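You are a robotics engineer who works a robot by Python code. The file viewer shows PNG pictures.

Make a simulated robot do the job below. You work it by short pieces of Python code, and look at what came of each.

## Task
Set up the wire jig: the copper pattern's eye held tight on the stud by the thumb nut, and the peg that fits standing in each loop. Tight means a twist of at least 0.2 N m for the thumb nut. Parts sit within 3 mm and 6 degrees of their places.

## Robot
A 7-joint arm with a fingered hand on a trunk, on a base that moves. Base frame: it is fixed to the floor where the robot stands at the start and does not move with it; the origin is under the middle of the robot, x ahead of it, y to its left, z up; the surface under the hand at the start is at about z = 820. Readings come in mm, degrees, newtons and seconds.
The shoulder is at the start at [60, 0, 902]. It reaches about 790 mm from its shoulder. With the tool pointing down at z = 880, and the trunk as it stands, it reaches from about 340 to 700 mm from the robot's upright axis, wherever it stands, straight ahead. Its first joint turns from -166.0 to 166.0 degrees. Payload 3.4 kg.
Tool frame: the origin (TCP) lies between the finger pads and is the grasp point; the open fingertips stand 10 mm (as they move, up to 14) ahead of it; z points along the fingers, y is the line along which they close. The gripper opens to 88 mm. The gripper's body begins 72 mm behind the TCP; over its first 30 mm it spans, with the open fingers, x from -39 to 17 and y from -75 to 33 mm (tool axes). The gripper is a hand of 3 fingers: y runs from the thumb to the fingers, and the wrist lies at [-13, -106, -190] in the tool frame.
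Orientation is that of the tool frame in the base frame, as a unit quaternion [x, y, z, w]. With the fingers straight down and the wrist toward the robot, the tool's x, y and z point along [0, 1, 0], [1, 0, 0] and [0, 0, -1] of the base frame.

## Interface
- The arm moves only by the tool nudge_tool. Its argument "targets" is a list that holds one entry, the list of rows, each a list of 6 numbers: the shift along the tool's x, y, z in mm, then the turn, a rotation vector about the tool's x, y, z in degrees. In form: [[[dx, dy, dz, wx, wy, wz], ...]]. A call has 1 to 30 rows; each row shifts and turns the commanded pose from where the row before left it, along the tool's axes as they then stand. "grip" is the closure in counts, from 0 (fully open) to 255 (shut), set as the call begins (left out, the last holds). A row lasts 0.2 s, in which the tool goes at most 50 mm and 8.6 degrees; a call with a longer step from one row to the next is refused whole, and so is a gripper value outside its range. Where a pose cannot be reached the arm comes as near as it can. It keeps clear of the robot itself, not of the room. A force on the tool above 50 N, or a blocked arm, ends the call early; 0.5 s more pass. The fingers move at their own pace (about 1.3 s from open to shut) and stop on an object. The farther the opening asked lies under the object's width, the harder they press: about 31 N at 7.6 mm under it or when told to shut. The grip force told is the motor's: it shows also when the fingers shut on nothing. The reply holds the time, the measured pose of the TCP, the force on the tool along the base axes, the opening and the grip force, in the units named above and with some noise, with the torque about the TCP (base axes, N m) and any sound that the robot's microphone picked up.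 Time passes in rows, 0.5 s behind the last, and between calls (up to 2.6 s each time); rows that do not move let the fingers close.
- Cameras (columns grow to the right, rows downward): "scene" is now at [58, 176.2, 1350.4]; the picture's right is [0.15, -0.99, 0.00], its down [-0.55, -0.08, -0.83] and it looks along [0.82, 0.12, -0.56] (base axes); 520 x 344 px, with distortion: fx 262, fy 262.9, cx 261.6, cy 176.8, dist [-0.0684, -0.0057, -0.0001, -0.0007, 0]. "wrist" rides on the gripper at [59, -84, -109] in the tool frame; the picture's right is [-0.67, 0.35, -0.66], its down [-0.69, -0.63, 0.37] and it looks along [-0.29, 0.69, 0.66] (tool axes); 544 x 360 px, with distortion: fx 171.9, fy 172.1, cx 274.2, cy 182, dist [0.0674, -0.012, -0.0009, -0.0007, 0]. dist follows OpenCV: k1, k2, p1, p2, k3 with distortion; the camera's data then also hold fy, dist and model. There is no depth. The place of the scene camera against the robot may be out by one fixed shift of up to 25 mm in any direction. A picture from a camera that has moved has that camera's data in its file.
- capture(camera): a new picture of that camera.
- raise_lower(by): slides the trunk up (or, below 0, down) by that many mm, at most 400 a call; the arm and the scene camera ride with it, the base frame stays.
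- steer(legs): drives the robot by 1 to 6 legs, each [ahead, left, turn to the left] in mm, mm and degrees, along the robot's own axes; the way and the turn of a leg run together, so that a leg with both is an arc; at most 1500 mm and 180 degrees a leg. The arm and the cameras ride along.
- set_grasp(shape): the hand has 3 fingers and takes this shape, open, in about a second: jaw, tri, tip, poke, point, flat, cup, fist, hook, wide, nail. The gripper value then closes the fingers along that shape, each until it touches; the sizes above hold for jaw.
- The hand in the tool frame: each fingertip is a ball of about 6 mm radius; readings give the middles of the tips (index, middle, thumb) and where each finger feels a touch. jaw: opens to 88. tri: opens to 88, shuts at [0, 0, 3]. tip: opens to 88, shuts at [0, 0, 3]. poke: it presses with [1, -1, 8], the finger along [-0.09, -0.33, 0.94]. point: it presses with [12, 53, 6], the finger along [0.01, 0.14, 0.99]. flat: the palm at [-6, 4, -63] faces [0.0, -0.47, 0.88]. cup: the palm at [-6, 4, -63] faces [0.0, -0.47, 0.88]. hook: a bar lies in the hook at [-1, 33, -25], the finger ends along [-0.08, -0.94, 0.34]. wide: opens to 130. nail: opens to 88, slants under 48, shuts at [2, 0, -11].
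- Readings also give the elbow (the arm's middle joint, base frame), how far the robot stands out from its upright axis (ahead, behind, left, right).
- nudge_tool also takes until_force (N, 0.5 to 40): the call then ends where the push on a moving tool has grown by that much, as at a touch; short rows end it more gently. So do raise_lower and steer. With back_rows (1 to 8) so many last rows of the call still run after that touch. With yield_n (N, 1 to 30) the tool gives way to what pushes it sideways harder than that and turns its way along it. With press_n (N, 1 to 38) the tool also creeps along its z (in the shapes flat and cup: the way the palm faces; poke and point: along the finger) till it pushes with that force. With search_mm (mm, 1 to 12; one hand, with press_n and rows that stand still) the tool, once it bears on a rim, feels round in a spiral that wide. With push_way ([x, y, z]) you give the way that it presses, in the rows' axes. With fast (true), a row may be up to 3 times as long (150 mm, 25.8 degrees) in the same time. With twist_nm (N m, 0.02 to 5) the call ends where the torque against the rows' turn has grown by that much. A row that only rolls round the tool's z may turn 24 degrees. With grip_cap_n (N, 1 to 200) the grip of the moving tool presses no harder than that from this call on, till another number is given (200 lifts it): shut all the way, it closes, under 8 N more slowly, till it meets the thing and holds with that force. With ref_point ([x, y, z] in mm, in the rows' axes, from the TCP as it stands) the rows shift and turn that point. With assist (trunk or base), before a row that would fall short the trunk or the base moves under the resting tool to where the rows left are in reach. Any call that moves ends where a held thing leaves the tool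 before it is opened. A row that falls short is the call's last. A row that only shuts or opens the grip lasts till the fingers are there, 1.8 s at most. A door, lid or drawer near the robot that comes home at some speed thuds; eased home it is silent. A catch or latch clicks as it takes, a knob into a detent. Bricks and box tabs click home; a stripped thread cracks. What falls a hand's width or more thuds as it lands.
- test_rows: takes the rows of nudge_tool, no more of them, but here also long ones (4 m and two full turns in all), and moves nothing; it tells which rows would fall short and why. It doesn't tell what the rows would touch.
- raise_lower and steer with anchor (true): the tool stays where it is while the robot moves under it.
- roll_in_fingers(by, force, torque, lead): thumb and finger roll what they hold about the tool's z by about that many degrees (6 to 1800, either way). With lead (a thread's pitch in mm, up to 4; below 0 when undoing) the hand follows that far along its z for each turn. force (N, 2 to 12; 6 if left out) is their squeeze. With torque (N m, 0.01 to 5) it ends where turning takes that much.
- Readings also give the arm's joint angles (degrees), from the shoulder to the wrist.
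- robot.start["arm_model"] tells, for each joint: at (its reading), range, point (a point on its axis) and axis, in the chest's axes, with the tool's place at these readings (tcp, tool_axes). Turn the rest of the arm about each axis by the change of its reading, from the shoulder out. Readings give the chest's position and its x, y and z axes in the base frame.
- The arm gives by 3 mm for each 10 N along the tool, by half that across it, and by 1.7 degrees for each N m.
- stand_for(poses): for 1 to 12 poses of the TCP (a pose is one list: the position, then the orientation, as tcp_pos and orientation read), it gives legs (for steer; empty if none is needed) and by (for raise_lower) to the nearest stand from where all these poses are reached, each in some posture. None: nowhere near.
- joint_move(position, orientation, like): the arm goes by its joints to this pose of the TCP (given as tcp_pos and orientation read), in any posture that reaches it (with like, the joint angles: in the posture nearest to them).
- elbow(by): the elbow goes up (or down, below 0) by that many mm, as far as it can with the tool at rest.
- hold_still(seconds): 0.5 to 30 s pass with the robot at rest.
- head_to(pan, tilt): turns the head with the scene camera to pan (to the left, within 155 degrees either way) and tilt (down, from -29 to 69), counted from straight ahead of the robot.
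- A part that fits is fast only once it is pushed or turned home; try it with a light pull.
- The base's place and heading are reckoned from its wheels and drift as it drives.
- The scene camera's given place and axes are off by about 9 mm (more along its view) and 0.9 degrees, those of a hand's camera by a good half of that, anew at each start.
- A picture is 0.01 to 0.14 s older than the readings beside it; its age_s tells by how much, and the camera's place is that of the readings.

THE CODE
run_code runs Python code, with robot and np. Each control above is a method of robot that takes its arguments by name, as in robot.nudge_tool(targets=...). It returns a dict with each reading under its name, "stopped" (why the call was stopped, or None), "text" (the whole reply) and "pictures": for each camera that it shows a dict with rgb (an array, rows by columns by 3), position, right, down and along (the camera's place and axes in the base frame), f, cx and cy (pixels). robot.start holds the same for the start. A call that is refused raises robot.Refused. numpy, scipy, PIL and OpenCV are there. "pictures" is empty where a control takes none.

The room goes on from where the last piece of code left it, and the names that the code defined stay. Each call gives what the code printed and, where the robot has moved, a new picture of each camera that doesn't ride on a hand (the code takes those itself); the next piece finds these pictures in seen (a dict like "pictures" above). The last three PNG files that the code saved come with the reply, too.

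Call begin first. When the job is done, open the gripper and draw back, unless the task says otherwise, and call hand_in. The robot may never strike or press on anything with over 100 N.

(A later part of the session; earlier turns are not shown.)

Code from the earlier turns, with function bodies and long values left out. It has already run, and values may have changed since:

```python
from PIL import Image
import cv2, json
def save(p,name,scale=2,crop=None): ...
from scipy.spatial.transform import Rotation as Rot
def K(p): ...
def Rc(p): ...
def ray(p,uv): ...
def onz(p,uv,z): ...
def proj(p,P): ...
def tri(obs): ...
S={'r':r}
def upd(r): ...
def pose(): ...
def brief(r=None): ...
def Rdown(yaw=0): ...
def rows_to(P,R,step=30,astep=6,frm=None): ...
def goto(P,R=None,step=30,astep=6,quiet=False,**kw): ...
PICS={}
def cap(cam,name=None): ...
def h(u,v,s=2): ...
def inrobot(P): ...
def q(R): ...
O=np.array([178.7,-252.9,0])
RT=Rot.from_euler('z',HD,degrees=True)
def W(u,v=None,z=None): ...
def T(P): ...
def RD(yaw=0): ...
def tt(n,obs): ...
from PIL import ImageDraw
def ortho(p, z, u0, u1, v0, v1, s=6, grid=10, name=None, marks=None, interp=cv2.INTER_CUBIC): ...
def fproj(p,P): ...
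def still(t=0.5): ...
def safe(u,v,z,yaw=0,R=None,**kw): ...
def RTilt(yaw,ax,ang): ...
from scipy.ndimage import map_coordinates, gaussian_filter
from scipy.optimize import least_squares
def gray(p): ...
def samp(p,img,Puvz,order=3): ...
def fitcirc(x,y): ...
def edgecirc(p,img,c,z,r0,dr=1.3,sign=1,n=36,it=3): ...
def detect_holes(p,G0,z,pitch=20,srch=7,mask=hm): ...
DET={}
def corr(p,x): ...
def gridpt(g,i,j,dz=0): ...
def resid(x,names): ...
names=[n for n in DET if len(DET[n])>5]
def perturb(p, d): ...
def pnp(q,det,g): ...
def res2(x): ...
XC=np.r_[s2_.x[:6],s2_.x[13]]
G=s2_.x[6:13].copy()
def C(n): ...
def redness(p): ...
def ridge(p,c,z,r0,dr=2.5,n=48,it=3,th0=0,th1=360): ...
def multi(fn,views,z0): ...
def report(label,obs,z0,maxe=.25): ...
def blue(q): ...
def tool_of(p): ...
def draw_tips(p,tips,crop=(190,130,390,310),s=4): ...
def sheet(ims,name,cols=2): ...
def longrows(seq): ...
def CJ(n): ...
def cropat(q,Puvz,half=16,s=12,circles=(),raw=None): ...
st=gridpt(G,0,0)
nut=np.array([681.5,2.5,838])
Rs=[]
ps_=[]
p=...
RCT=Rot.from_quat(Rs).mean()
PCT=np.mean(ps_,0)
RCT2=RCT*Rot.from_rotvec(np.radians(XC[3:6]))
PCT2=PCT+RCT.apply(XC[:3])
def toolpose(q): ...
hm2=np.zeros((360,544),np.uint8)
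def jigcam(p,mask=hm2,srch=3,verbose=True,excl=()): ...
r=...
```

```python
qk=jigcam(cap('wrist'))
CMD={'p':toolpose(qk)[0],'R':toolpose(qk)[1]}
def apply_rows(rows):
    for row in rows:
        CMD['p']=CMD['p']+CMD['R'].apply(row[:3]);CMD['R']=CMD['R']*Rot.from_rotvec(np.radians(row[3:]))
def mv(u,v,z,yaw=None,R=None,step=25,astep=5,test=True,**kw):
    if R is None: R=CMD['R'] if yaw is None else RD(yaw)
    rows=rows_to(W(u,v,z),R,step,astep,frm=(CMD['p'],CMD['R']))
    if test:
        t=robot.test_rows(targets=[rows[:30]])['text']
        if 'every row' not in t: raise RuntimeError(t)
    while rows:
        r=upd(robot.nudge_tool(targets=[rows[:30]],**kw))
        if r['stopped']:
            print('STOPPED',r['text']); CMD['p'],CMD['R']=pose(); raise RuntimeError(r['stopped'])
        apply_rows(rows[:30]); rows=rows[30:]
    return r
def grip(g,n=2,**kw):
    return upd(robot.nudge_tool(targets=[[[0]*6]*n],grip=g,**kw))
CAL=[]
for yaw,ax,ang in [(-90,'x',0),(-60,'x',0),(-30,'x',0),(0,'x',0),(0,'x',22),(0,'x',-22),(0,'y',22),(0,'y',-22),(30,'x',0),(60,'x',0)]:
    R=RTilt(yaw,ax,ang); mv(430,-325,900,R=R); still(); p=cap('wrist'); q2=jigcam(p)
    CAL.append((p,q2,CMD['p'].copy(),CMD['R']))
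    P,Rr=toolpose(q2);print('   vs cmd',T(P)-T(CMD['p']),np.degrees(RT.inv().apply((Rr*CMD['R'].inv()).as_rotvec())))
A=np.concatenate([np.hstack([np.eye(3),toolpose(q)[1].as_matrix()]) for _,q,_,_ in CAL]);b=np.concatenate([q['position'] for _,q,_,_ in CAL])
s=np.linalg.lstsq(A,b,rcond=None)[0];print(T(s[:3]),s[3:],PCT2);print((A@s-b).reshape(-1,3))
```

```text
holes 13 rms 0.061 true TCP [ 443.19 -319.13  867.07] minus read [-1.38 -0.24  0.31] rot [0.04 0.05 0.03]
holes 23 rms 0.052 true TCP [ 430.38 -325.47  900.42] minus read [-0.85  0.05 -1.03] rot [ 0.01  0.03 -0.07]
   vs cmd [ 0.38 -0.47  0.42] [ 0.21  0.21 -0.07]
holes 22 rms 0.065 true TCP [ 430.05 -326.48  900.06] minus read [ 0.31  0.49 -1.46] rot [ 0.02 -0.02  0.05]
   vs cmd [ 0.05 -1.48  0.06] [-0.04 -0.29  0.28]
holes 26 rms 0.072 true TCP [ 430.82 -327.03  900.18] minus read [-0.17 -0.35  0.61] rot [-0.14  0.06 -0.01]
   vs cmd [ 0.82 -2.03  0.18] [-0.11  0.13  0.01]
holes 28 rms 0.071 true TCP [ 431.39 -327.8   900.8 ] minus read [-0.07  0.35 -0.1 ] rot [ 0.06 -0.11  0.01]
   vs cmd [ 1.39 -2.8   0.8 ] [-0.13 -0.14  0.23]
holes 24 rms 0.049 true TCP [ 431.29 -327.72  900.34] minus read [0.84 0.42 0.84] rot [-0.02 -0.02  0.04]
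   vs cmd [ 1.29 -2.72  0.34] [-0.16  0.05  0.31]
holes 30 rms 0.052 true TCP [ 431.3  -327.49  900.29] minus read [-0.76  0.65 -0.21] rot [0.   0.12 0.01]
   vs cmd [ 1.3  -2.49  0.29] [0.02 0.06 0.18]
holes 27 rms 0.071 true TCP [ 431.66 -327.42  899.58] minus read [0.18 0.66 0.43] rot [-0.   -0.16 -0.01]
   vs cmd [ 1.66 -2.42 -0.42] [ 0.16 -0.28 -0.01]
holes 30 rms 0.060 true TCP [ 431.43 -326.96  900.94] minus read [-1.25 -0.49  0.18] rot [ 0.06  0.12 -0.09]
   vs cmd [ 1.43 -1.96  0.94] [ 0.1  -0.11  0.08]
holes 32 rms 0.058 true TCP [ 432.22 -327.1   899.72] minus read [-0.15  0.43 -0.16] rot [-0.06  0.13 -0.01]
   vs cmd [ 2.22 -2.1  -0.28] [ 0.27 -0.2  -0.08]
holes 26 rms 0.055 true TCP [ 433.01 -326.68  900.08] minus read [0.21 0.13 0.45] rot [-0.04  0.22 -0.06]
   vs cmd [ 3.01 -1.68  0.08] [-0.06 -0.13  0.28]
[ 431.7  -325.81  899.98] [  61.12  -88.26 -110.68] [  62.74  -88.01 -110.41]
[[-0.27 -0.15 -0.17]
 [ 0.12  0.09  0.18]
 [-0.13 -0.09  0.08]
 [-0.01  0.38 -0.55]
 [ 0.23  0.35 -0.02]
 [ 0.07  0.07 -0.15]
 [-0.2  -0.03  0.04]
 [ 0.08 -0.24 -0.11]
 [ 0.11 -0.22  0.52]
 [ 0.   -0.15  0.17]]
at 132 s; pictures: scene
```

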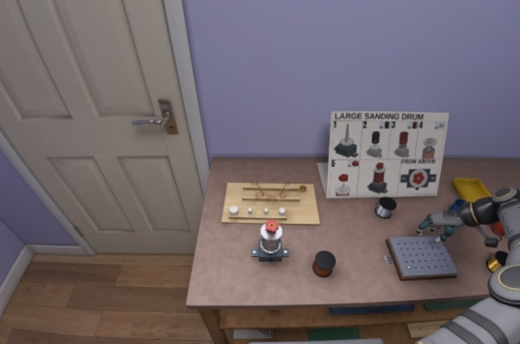

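```python
PCT2=s[3:].copy();XC[:3]=RCT.inv().apply(PCT2-PCT)
D=[T(toolpose(q)[0])-T(p['pose'][0]) for p,q,_,_ in CAL]+[T(toolpose(CJ(n))[0])-T(PICS[n]['pose'][0]) for n in names]
print(np.mean(D,0),np.std(D,0))
G[:3]-=np.mean(D,0);print(G)
CMD['p']=W(T(W(s[:3]*0+T(s[:3])))-np.mean(D,0));print(T(CMD['p']))
CMD['R']=Rot.from_rotvec(RT.apply(np.radians([0,0,.1])))*CMD['R']
grip(120)
mv(470,-180,980,44); mv(540,0,980,60); mv(612,110,905,88.6); r=mv(620,119.7,875,88.6); print(r['joint angles'],T(r['tcp_pos']))
still();p=cap('wrist','g0');save(p,'a.png',2.5)
def patfit(q,z=841.2,init=None,verbose=True):
    init=init or dict(eye=(700.6,58.1,4.7),small=(641.8,79,9.2),big=(622.4,119.7,16),med=(643.3,159.3,12.4),hook=(703.8,177.6,8.8))
    out={}
    for k,c in init.items():
        e=ridge(q,c[:2],z,c[2]); out[k]=e
        if verbose: print(k,e)
    return out
def camcmd(p):
    q=C(p);q['position']=CMD['p']+CMD['R'].apply(PCT2);q['right'],q['down'],q['along']=(CMD['R']*RCT2).as_matrix().T;return q
patfit(C(p));patfit(camcmd(p))
ortho(camcmd(p),841.2,580,730,30,200,6,name='b.png');
```

```text
[ 0.28  1.2  -0.49] [0.44 0.61 0.5 ]
[ 364.31 -262.71  845.94    0.03    0.11    0.18   20.  ]
[ 431.42 -327.02  900.47]
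[11.6, 80.4, 50.0, 30.9, -12.2, 73.4, -86.0] [620.03 120.45 878.9 ]
eye [703.19  55.94   4.76   0.15   0.67]
small [644.04  77.75   9.04   0.19   0.83]
big [624.15 118.92  15.55   0.19   0.65]
med [645.67 158.98  11.89   0.18   0.69]
hook None
eye None
small [641.21  77.28   8.96   0.23   0.83]
big [621.4  117.92  15.32   0.2    0.67]
med [642.82 157.14  11.88   0.16   0.62]
hook None
at 141 s; pictures: scene, a.png, b.png
```

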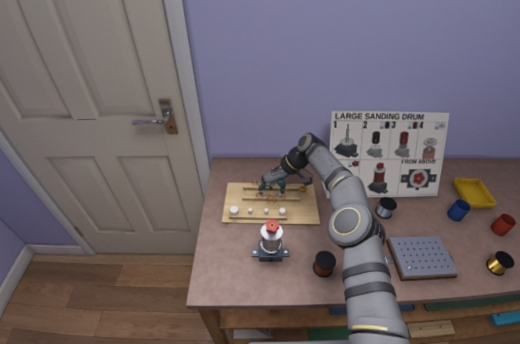

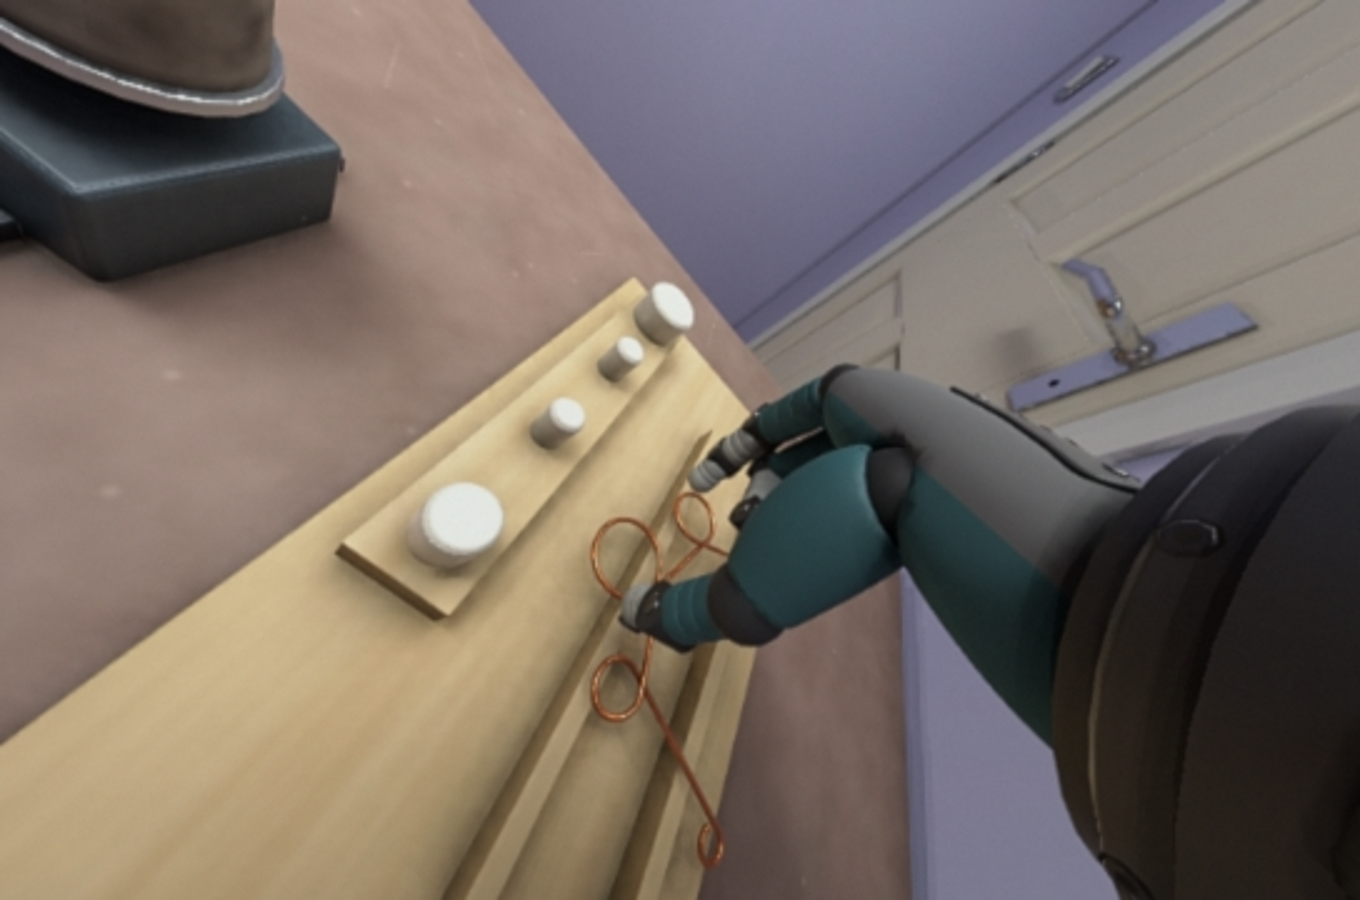

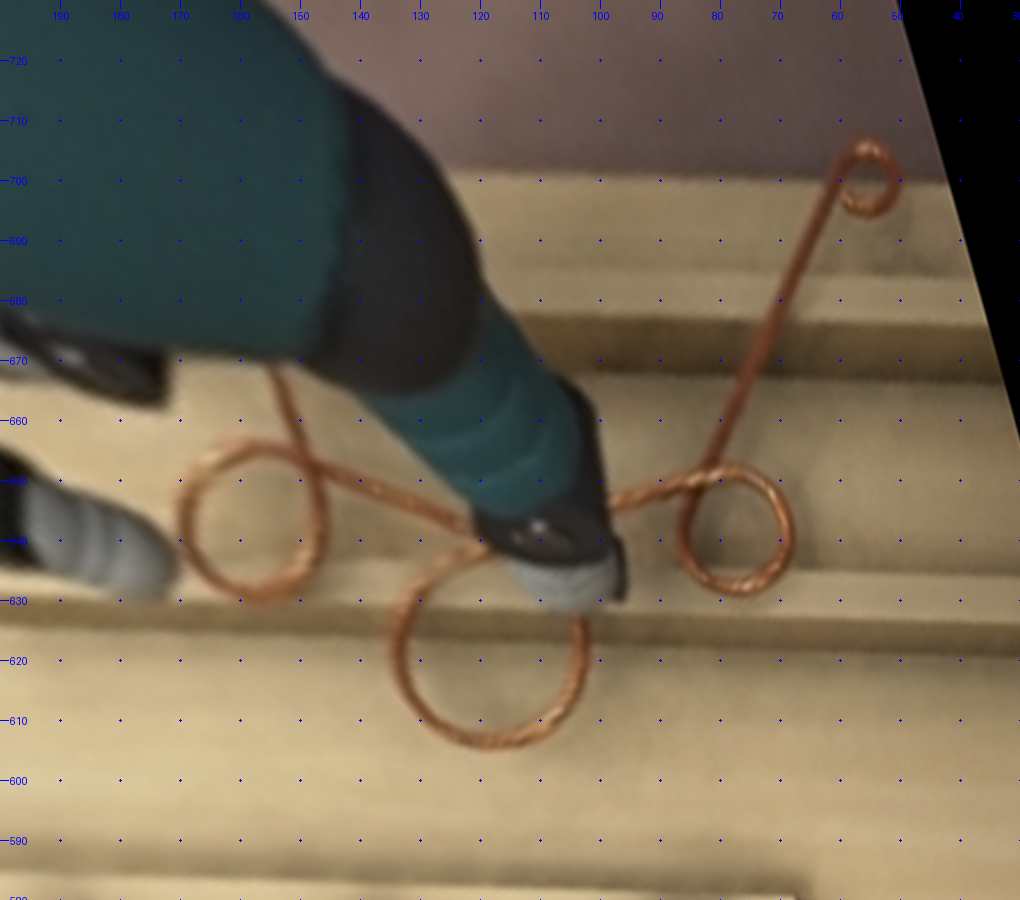

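```python
r=still();print(T(r['tcp_pos']),T(CMD['p']),r['trunk travel left (down, up)'],T(toolpose(C(p))[0]))
grip(125)
for z in [865,858]:
    r=mv(620.8,118,z,88.6);print(T(r['tcp_pos']));r=still();p=cap('wrist');print(T(r['tcp_pos']),T(toolpose(C(p))[0]),r['fingertips'],r['grip_width'])
    patfit(camcmd(p))
save(p,'a.png',5,(170,140,370,360))
```

```text
[620.06 120.55 878.9 ] [620.  119.7 875. ] [-553.0, 37.0] [621.78 119.53 876.74]
[619.82 118.45 866.7 ]
[619.92 118.43 866.5 ] [621.56 117.05 866.9 ] [[0.0, 28.2, 4.0], [-7.5, -2.9, -39.8], [0.4, -30.8, 2.9]] 45.2
eye [700.73  55.71   4.72   0.17   0.83]
small [642.11  77.56   9.04   0.25   0.9 ]
big [622.15 118.3   15.34   0.19   0.65]
med [643.51 159.64  13.03   0.32   0.42]
hook None
[620.04 119.02 860.8 ]
[620.06 119.12 860.7 ] [622.56 118.33 859.92] [[0.0, 28.2, 4.0], [-7.5, -2.9, -39.8], [0.4, -30.8, 2.9]] 45.2
eye [700.62  55.27   4.79   0.12   0.79]
small [641.87  77.16   9.07   0.25   0.83]
big [622.28 117.98  15.47   0.2    0.6 ]
med [643.2  160.83  14.2    0.19   0.27]
hook None
at 145 s; pictures: scene, a.png
```

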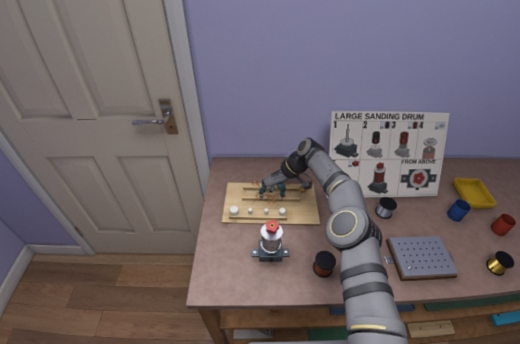

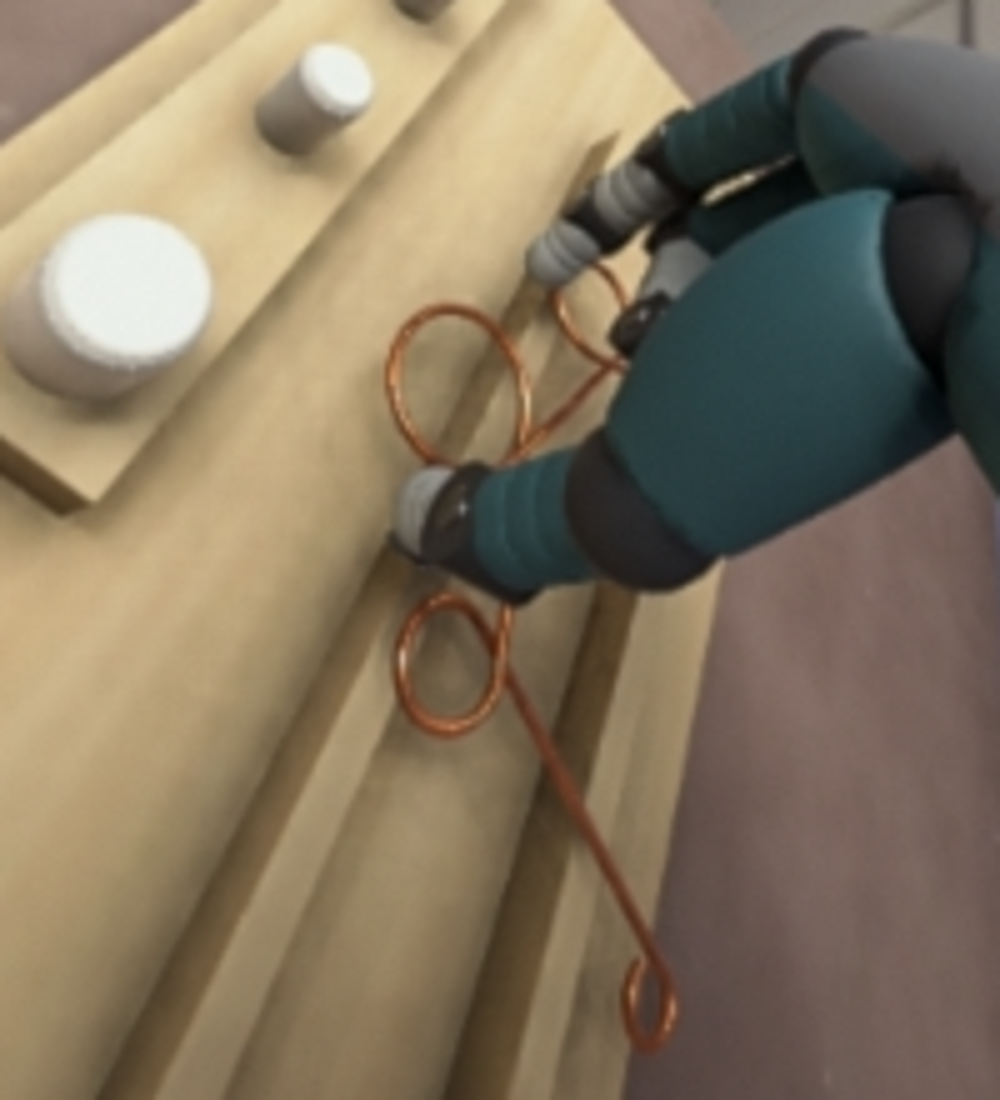

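```python
mv(621.6,119.3,855,88.6)
def down(d,f=2.0,st=1.0,**kw):
    n=int(np.ceil(abs(d)/st));rows=[[0,0,d/n,0,0,0]]*n
    z0=S['r']['tcp_pos'][2]
    r=upd(robot.nudge_tool(targets=[rows],until_force=f,**kw))
    if r['stopped']:
        print('stop:',r['text'].splitlines()[-1]); 
        import re
        m=re.search(r'row (\d+)',r['text']);k=int(m.group(1)) if m else n
        apply_rows(rows[:max(k-2,0)])
    else: apply_rows(rows)
    print('T',T(r['tcp_pos']),'cmd',T(CMD['p']),'F',r['force'],'touch',r.get('touch'))
    return r
r=down(11.8)
r=still();print(r['mean force'],r['fingertips'],r.get('touch'))
p=cap('wrist','g1');patfit(camcmd(p),840)
save(p,'a.png',5,(170,140,370,360))
```

```text
T [620.65 119.5  845.6 ] cmd [621.6 119.3 843.2] F [0.0, 0.0, -0.3] touch None
[-0.06, -0.08, 0.07] [[0.0, 28.2, 4.0], [-7.5, -2.9, -39.8], [0.4, -30.8, 2.9]] None
eye [701.29  55.74   4.82   0.14   0.81]
small [642.29  77.97   9.22   0.36   0.9 ]
big [622.29 119.05  15.48   0.2    0.69]
med [642.72 159.31  11.06   0.39   0.29]
hook None
at 149 s; pictures: scene, a.png
```

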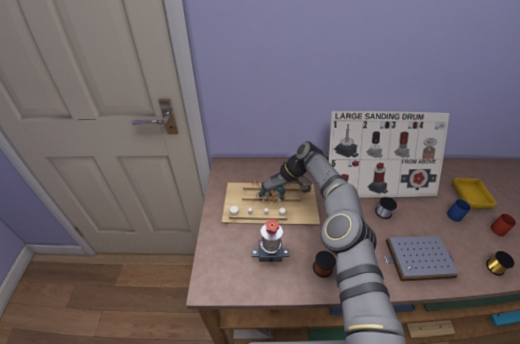

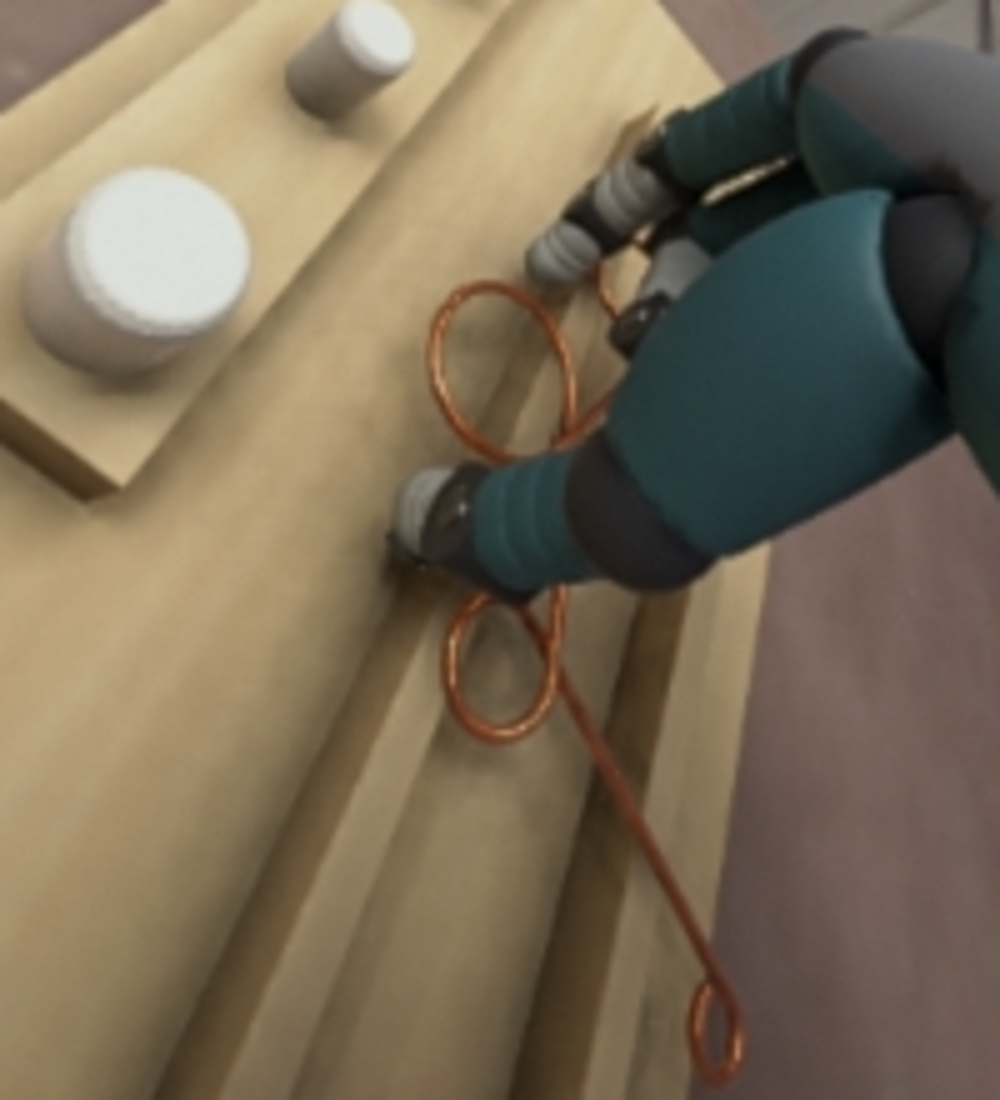

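```python
r=grip(145);print(r['grip_width'],r.get('touch'))
p=cap('wrist');save(p,'b.png',6,(220,170,340,290))
r=grip(255,n=3,grip_cap_n=8);print(r['text'])
r=still();print(r['mean force'],r['fingertips'],r.get('touch'),r['grip_width'],r['gripper_force'])
p=cap('wrist','g2');patfit(camcmd(p),840)
save(p,'a.png',5,(170,140,370,360))
```

```text
38.6 None
clock: 151.4
tcp_pos: [761.7, -8.9, 845.4]
orientation: [-0.091, 0.996, 0.002, 0.001]
force: [-0.3, 0.9, 0.4]
mean force: [0.06, 0.05, 0.14]
moment: [0.01, 0.0, 0.01]
grip_width: 18.0
gripper_force: 3.8
shape: tip
fingertips: [[0.6, 13.9, 3.7], [-7.1, -1.8, -46.7], [0.5, -13.6, 2.3]]
touch: [[-1.0, 18.3, -15.1], -, [-0.2, -14.7, -16.4]]
joint angles: [9.4, 85.4, 49.2, 25.7, -12.3, 73.2, -88.4]
elbow: [499.7, -202.6, 1080.1]
joints allow a turn about the tool's z of: [160.0, 0.0]
trunk travel left (down, up): [-553.0, 37.0]
robot x, y, heading: [178.7, -252.9, 11.8]
stands out: [667.0, 275.0, 272.0, 279.0]
chest position: [178.7, -252.6, 1079.7]
chest axes: [[0.9786, 0.206, -0.0003], [-0.206, 0.9786, -0.0006], [0.0001, 0.0006, 1.0]]
head pan, tilt: [-0.1, 45.0]
[-0.03, 0.15, -0.35] [[0.9, 10.3, 2.0], [-6.9, -3.1, -45.9], [1.3, -10.9, 1.5]] None 16.9 0.1
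eye None
small None
big None
med None
hook None
at 152 s; pictures: scene, b.png, a.png
```

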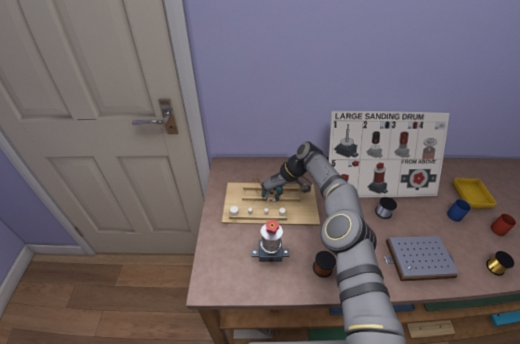

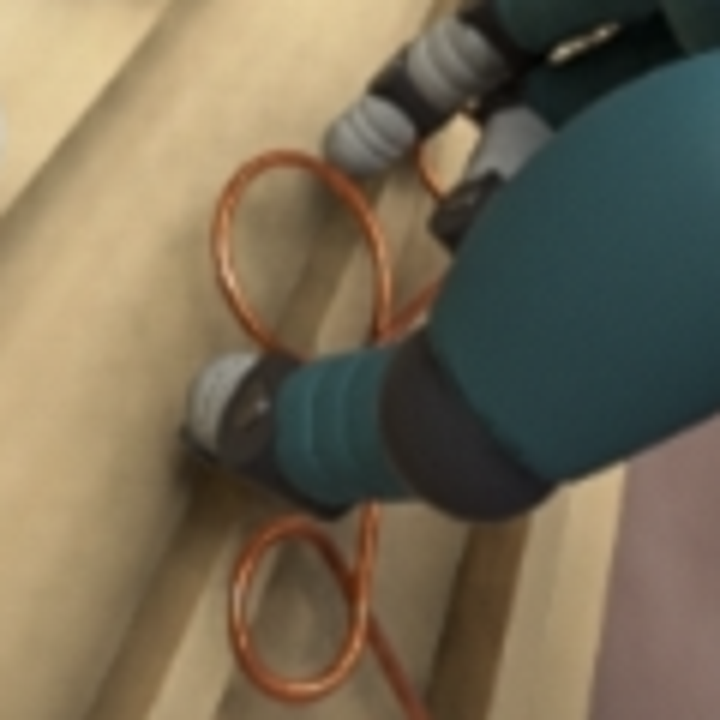

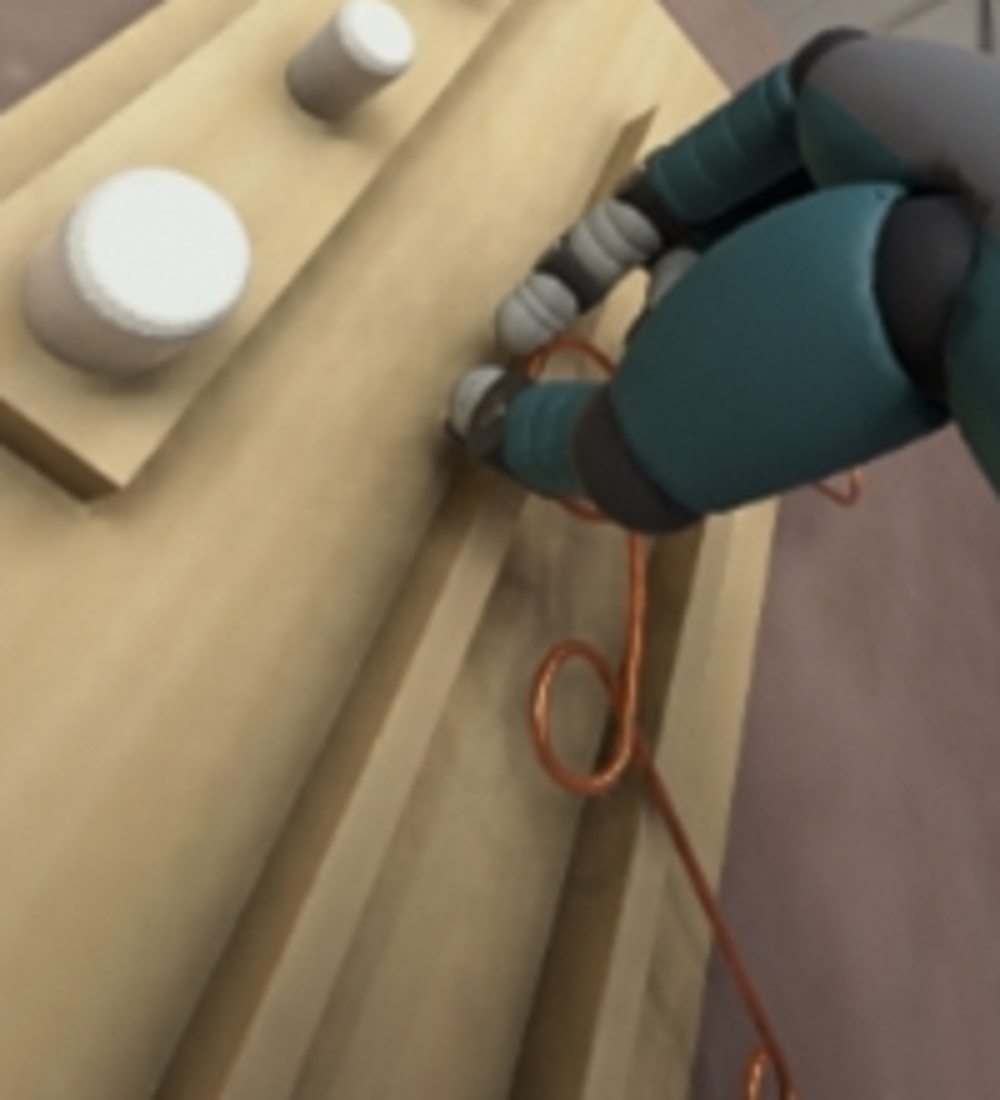

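```python
r=still();print(r['mean force'],r['fingertips'],r.get('touch'),r['grip_width'],r['gripper_force'])
p=cap('wrist','g3');save(p,'a.png',2.5)
ortho(camcmd(p),840,580,760,10,220,5,name='b.png');
save(cap('scene'),'c.png',8,(210,150,340,240))
```

```text
[0.39, -0.62, 0.21] [[1.2, 9.0, 4.2], [-7.2, -4.2, -39.8], [0.8, -8.4, 2.9]] None 2.7 0.1
at 152 s; pictures: scene, a.png, b.png, c.png
```

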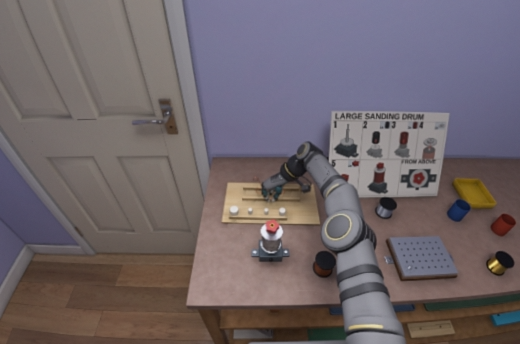

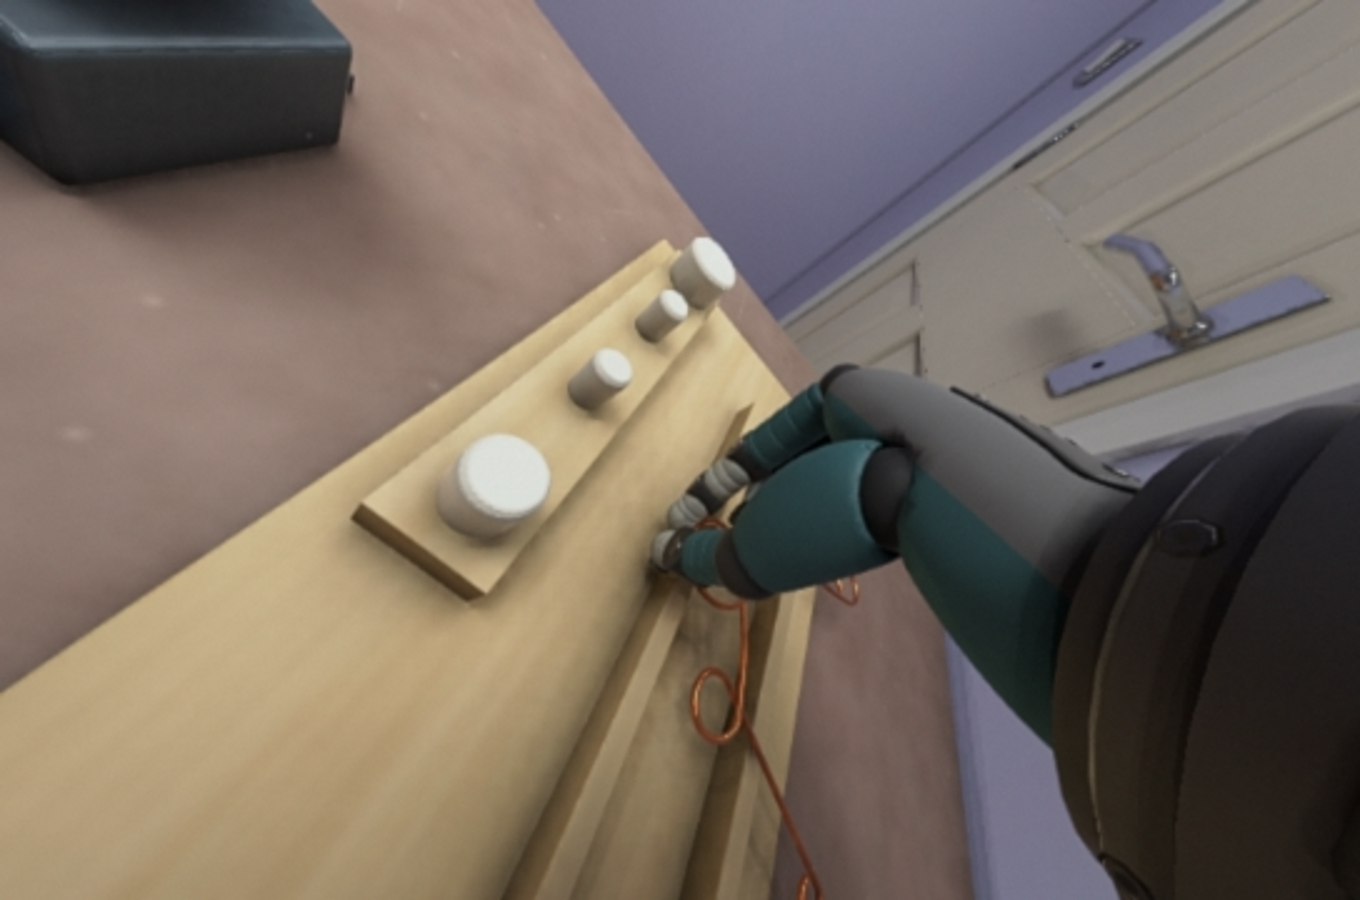

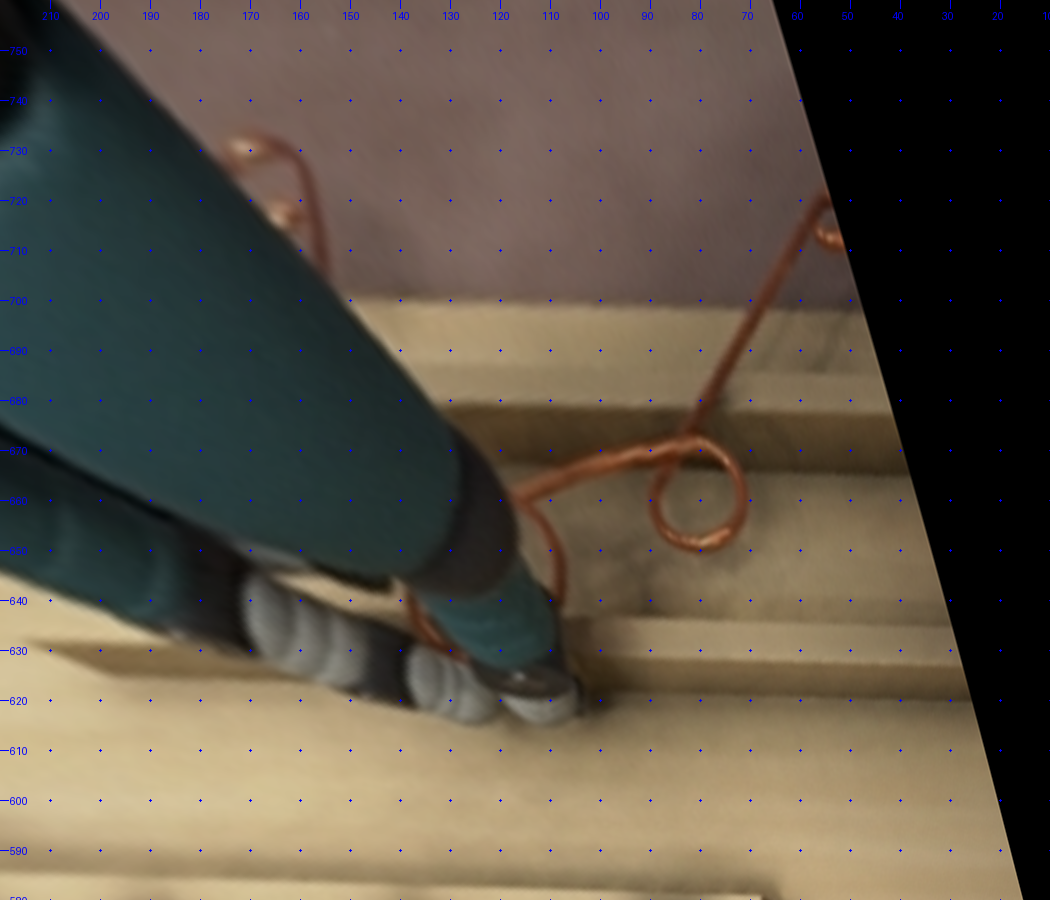

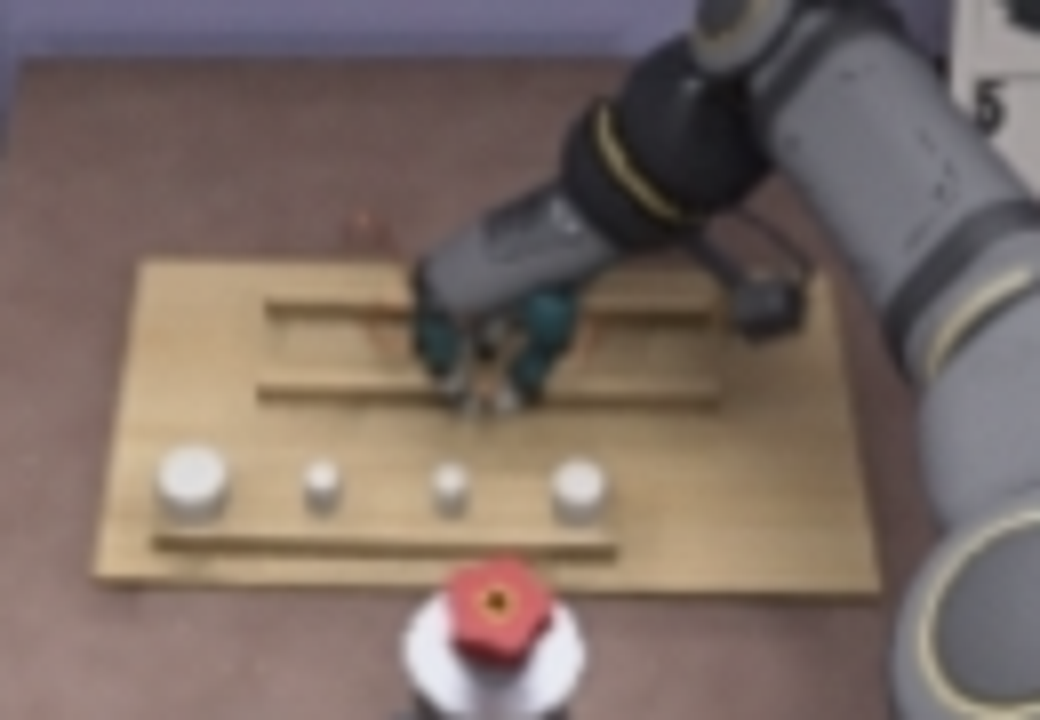

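```python
# wire model in pattern coordinates (as on the jig: eye at 0, loops at +u,-v)
CIRC=dict(eye=(0,0,4.75),small=(60,-20,9.2),big=(80,-60,16.0),med=(60,-100,12.4),hook=(0,-120,8.85))
def tangent(c1,s1,c2,s2):
    # line leaving c1 (turning sense s1, +1 ccw) to c2 (sense s2)
    d=np.array(c2[:2])-np.array(c1[:2]);L=np.linalg.norm(d);a=np.arctan2(d[1],d[0])-np.arcsin((s2*c2[2]-s1*c1[2])/L)
    n=np.array([np.sin(a),-np.cos(a)]);return np.array(c1[:2])+s1*c1[2]*n,np.array(c2[:2])+s2*c2[2]*n
def wire(sgn):
    ks=list(CIRC);pts=[];tg=[]
    for a,b,sa,sb in zip(ks[:-1],ks[1:],sgn[:-1],sgn[1:]):
        p1,p2=tangent(CIRC[a],sa,CIRC[b],sb);n=int(np.linalg.norm(p2-p1)/2)
        for t in np.linspace(0,1,n): pts.append(p1+(p2-p1)*t);tg.append((p2-p1)/np.linalg.norm(p2-p1))
    for k,c in CIRC.items():
        for t in np.linspace(0,2*np.pi,int(c[2]*np.pi),endpoint=False): pts.append([c[0]+c[2]*np.cos(t),c[1]+c[2]*np.sin(t)]);tg.append([-np.sin(t),np.cos(t)])
    return np.c_[pts,np.zeros(len(pts))],np.c_[tg,np.zeros(len(pts))]
WP,WT=wire([1,1,1,1,1])
def patpts(x,P=None):
    P=WP if P is None else np.atleast_2d(P)
    R=Rot.from_euler('z',x[3],degrees=True)*Rot.from_rotvec(np.radians([x[4],x[5],0]))
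    return R.apply(P-[80,-60,0])+x[:3]
def overlay(q,x,name,crop=None,s=4):
    uv=fproj(q,O+RT.apply(patpts(x)))
    if crop is None: crop=(max(0,int(uv[:,0].min())-15),max(0,int(uv[:,1].min())-15),min(544,int(uv[:,0].max())+15),min(360,int(uv[:,1].max())+15))
    im=Image.fromarray(np.asarray(q['rgb']).astype(np.uint8)).crop(crop);im=im.resize((im.width*s,im.height*s),Image.BICUBIC);d=ImageDraw.Draw(im)
    for a in (uv+.5-crop[:2])*s: d.ellipse([a[0]-1,a[1]-1,a[0]+1,a[1]+1],fill=(0,255,0))
    if name: im.save(name)
    return im
xp0=np.array([622.2,118.2,841.3,178.6,0,0])
overlay(C('t2'),xp0,'a.png');
```

```text
at 152 s; pictures: a.png
```

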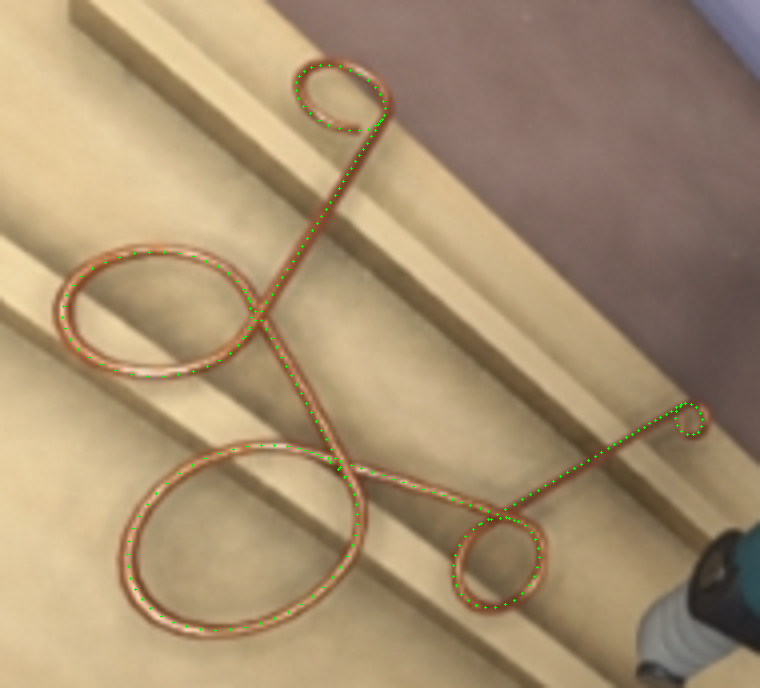

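```python
def wirefit(q,x0,free=(0,1,2,3,4,5),srch=(8,5,3,2.5),thr=12,verbose=True,prior=None):
    a=np.asarray(q['rgb']).astype(float);img=gaussian_filter(a[...,0]-a[...,1],.5)
    x=np.array(x0,float);free=list(free)
    for sr in srch:
        uv=fproj(q,O+RT.apply(patpts(x)));t=fproj(q,O+RT.apply(patpts(x,WP+.3*WT)))-uv
        t/=np.linalg.norm(t,axis=1)[:,None];n=np.c_[-t[:,1],t[:,0]]
        ss=np.linspace(-sr-2,sr+2,int(8*(sr+2))+1);P=uv[:,None]+ss[None,:,None]*n[:,None]
        I=map_coordinates(img,[P[...,1],P[...,0]],order=1,cval=0)
        inb=(uv[:,0]>5)&(uv[:,0]<539)&(uv[:,1]>5)&(uv[:,1]<355)
        k=np.where(np.abs(ss)[None]<=sr,I,-99).argmax(1);mx=I[np.arange(len(k)),k]
        off=np.zeros(len(k));ok=np.zeros(len(k),bool)
        for i in range(len(k)):
            l=I[i,:k[i]+1].min();r_=I[i,k[i]:].min();b=max(l,r_)
            if mx[i]-b<thr or mx[i]<35 or not inb[i]: continue
            lv=(mx[i]+b)/2;j0=k[i];j1=k[i]
            while I[i,j0]>lv: j0-=1
            while I[i,j1]>lv: j1+=1
            e0=np.interp(lv,[I[i,j0],I[i,j0+1]],[ss[j0],ss[j0+1]]);e1=np.interp(lv,[I[i,j1],I[i,j1-1]],[ss[j1],ss[j1-1]])
            off[i]=(e0+e1)/2;ok[i]=True
        tg=uv+off[:,None]*n
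        def f(y):
            xx=x.copy();xx[free]=y
            e=((fproj(q,O+RT.apply(patpts(xx)))-tg)*n).sum(1)[ok]
            return e
        s=least_squares(f,x[free],loss='cauchy',f_scale=.25 if sr<4 else 1.0);x[free]=s.x
    if verbose: print('pattern',x,'n',ok.sum(),'of',len(ok),'med res %.2f'%np.median(np.abs(s.fun)),'eye',patpts(x,[0,0,0])[0])
    return x
for n in ['t1','t2','t3','t5','t6','t7']: wirefit(C(n),xp0,srch=(4,3,2.5))
xg1=wirefit(camcmd(PICS['g1']),xp0,srch=(4,3,2.5))
xg3=wirefit(camcmd(PICS['g3']),[644,121,841,173,0,0])
overlay(camcmd(PICS['g3']),xg3,'a.png',s=5);overlay(camcmd(PICS['g1']),xg1,'b.png',s=4);
```

```text
pattern [621.67 117.74 842.68 178.32   0.86   0.55] n 194 of 263 med res 0.18 eye [699.87  55.44 844.35]
pattern [621.92 118.04 843.47 178.42   0.31  -0.14] n 221 of 263 med res 0.18 eye [700.24  55.86 843.6 ]
pattern [621.63 117.45 841.44 178.4    0.73   0.62] n 145 of 263 med res 0.18 eye [699.91  55.24 843.08]
pattern [621.93 119.24 843.75 178.35   0.73   0.5 ] n 179 of 263 med res 0.16 eye [700.17  56.97 845.21]
pattern [621.2  119.26 842.55 178.4    0.    -0.28] n 226 of 263 med res 0.14 eye [699.48  57.04 842.17]
pattern [621.67 118.65 843.87 178.47   0.08   0.13] n 226 of 263 med res 0.24 eye [700.03  56.53 844.15]
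pattern [622.54 118.4  841.06 177.56   1.42  -0.61] n 99 of 263 med res 0.15 eye [699.92  55.06 841.69]
pattern [643.51 122.02 844.34 172.17  -1.04  -1.62] n 64 of 263 med res 0.35 eye [714.54  51.71 840.98]
at 152 s; pictures: a.png, b.png
```

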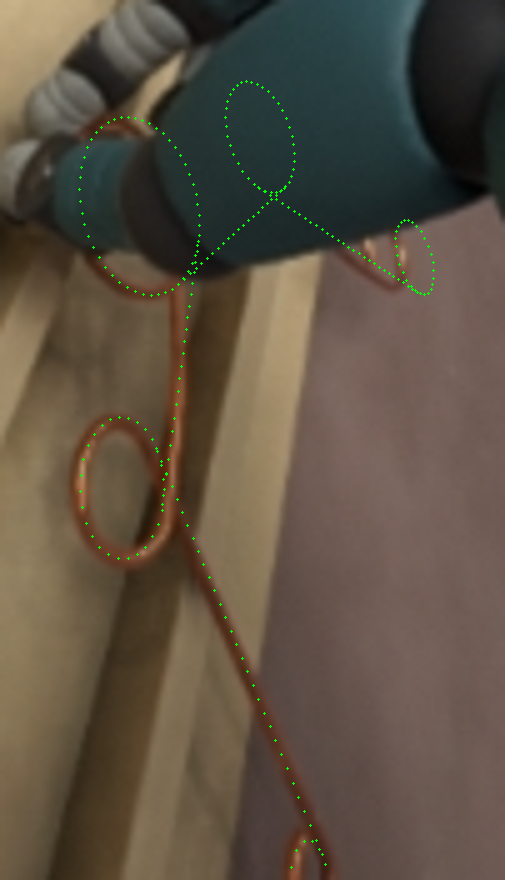

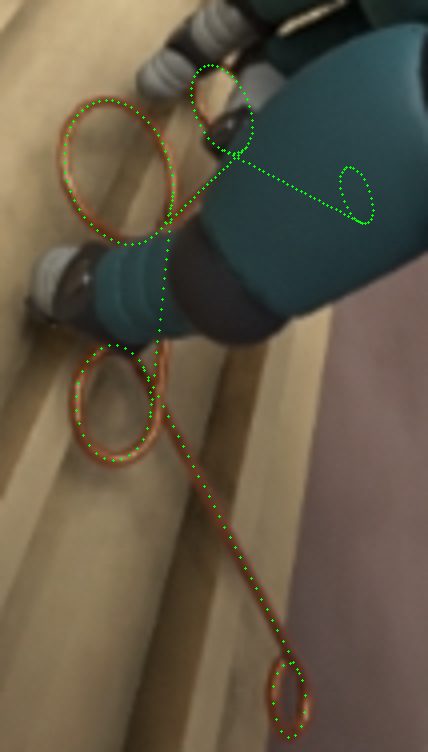

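```python
mv(606,119.3,843.2,step=3); p=cap('wrist','g4')
mv(606,119.3,885,step=8)
grip(110)
mv(625,70,905,45); mv(690,70,905,0); still(); p=cap('wrist','g5')
x=wirefit(camcmd(PICS['g4']),xg3);overlay(camcmd(PICS['g4']),x,'b.png',s=4)
xg5=wirefit(camcmd(p),x);overlay(camcmd(p),xg5,'a.png',s=4)
ortho(camcmd(p),841,590,760,10,220,5,name='c.png');
```

```text
STOPPED clock: 153.2
tcp_pos: [761.2, -9.3, 845.1]
orientation: [-0.092, 0.996, 0.002, 0.0]
force: [0.7, -0.3, -0.4]
moment: [0.01, -0.01, 0.01]
grip_width: 0.3
gripper_force: 8.3
shape: tip
fingertips: [[1.3, 2.7, 3.1], [-6.8, -2.9, -45.1], [0.6, -4.4, 2.3]]
joint angles: [9.8, 85.1, 49.2, 26.6, -12.2, 72.8, -88.4]
elbow: [496.5, -206.5, 1082.3]
joints allow a turn about the tool's z of: [160.0, 0.0]
trunk travel left (down, up): [-553.0, 37.0]
robot x, y, heading: [178.7, -252.9, 11.8]
stands out: [667.0, 275.0, 272.0, 279.0]
chest position: [178.7, -252.5, 1079.7]
chest axes: [[0.9786, 0.206, -0.0003], [-0.206, 0.9786, -0.0007], [0.0002, 0.0007, 1.0]]
head pan, tilt: [-0.1, 45.0]
stopped in row 2: the held thing left the tool; the commanded pose is now the measured one
Traceback (most recent call last):
  File "code31", line 2, in <module>
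    mv(606,119.3,843.2,step=3); p=cap('wrist','g4')
    ~~^^^^^^^^^^^^^^^^^^^^^^^^
  File "code23", line 16, in mv
    print('STOPPED',r['text']); CMD['p'],CMD['R']=pose(); raise RuntimeError(r['stopped'])
                                                          ^^^^^^^^^^^^^^^^^^^^^^^^^^^^^^^^
RuntimeError: stopped in row 2: the held thing left the tool; the commanded pose is now the measured one
at 153 s; pictures: scene
```

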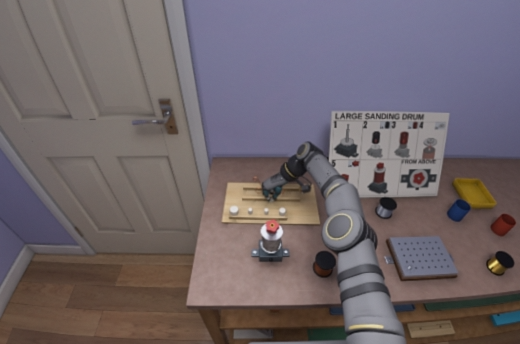

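```python
p=cap('wrist','g4a');save(p,'a.png',5,(170,140,370,360))
CMD['R']=RD(88.6)*Rot.identity()
print(np.degrees((pose()[1]*RD(88.6).inv()).as_rotvec()),T(CMD['p']))
mv(606,119.3,845,step=3); p=cap('wrist','g4');save(p,'b.png',5,(170,140,370,360))
```

```text
[0.23 0.02 0.15] [620.01 119.33 845.1 ]
at 155 s; pictures: scene, a.png, b.png
```

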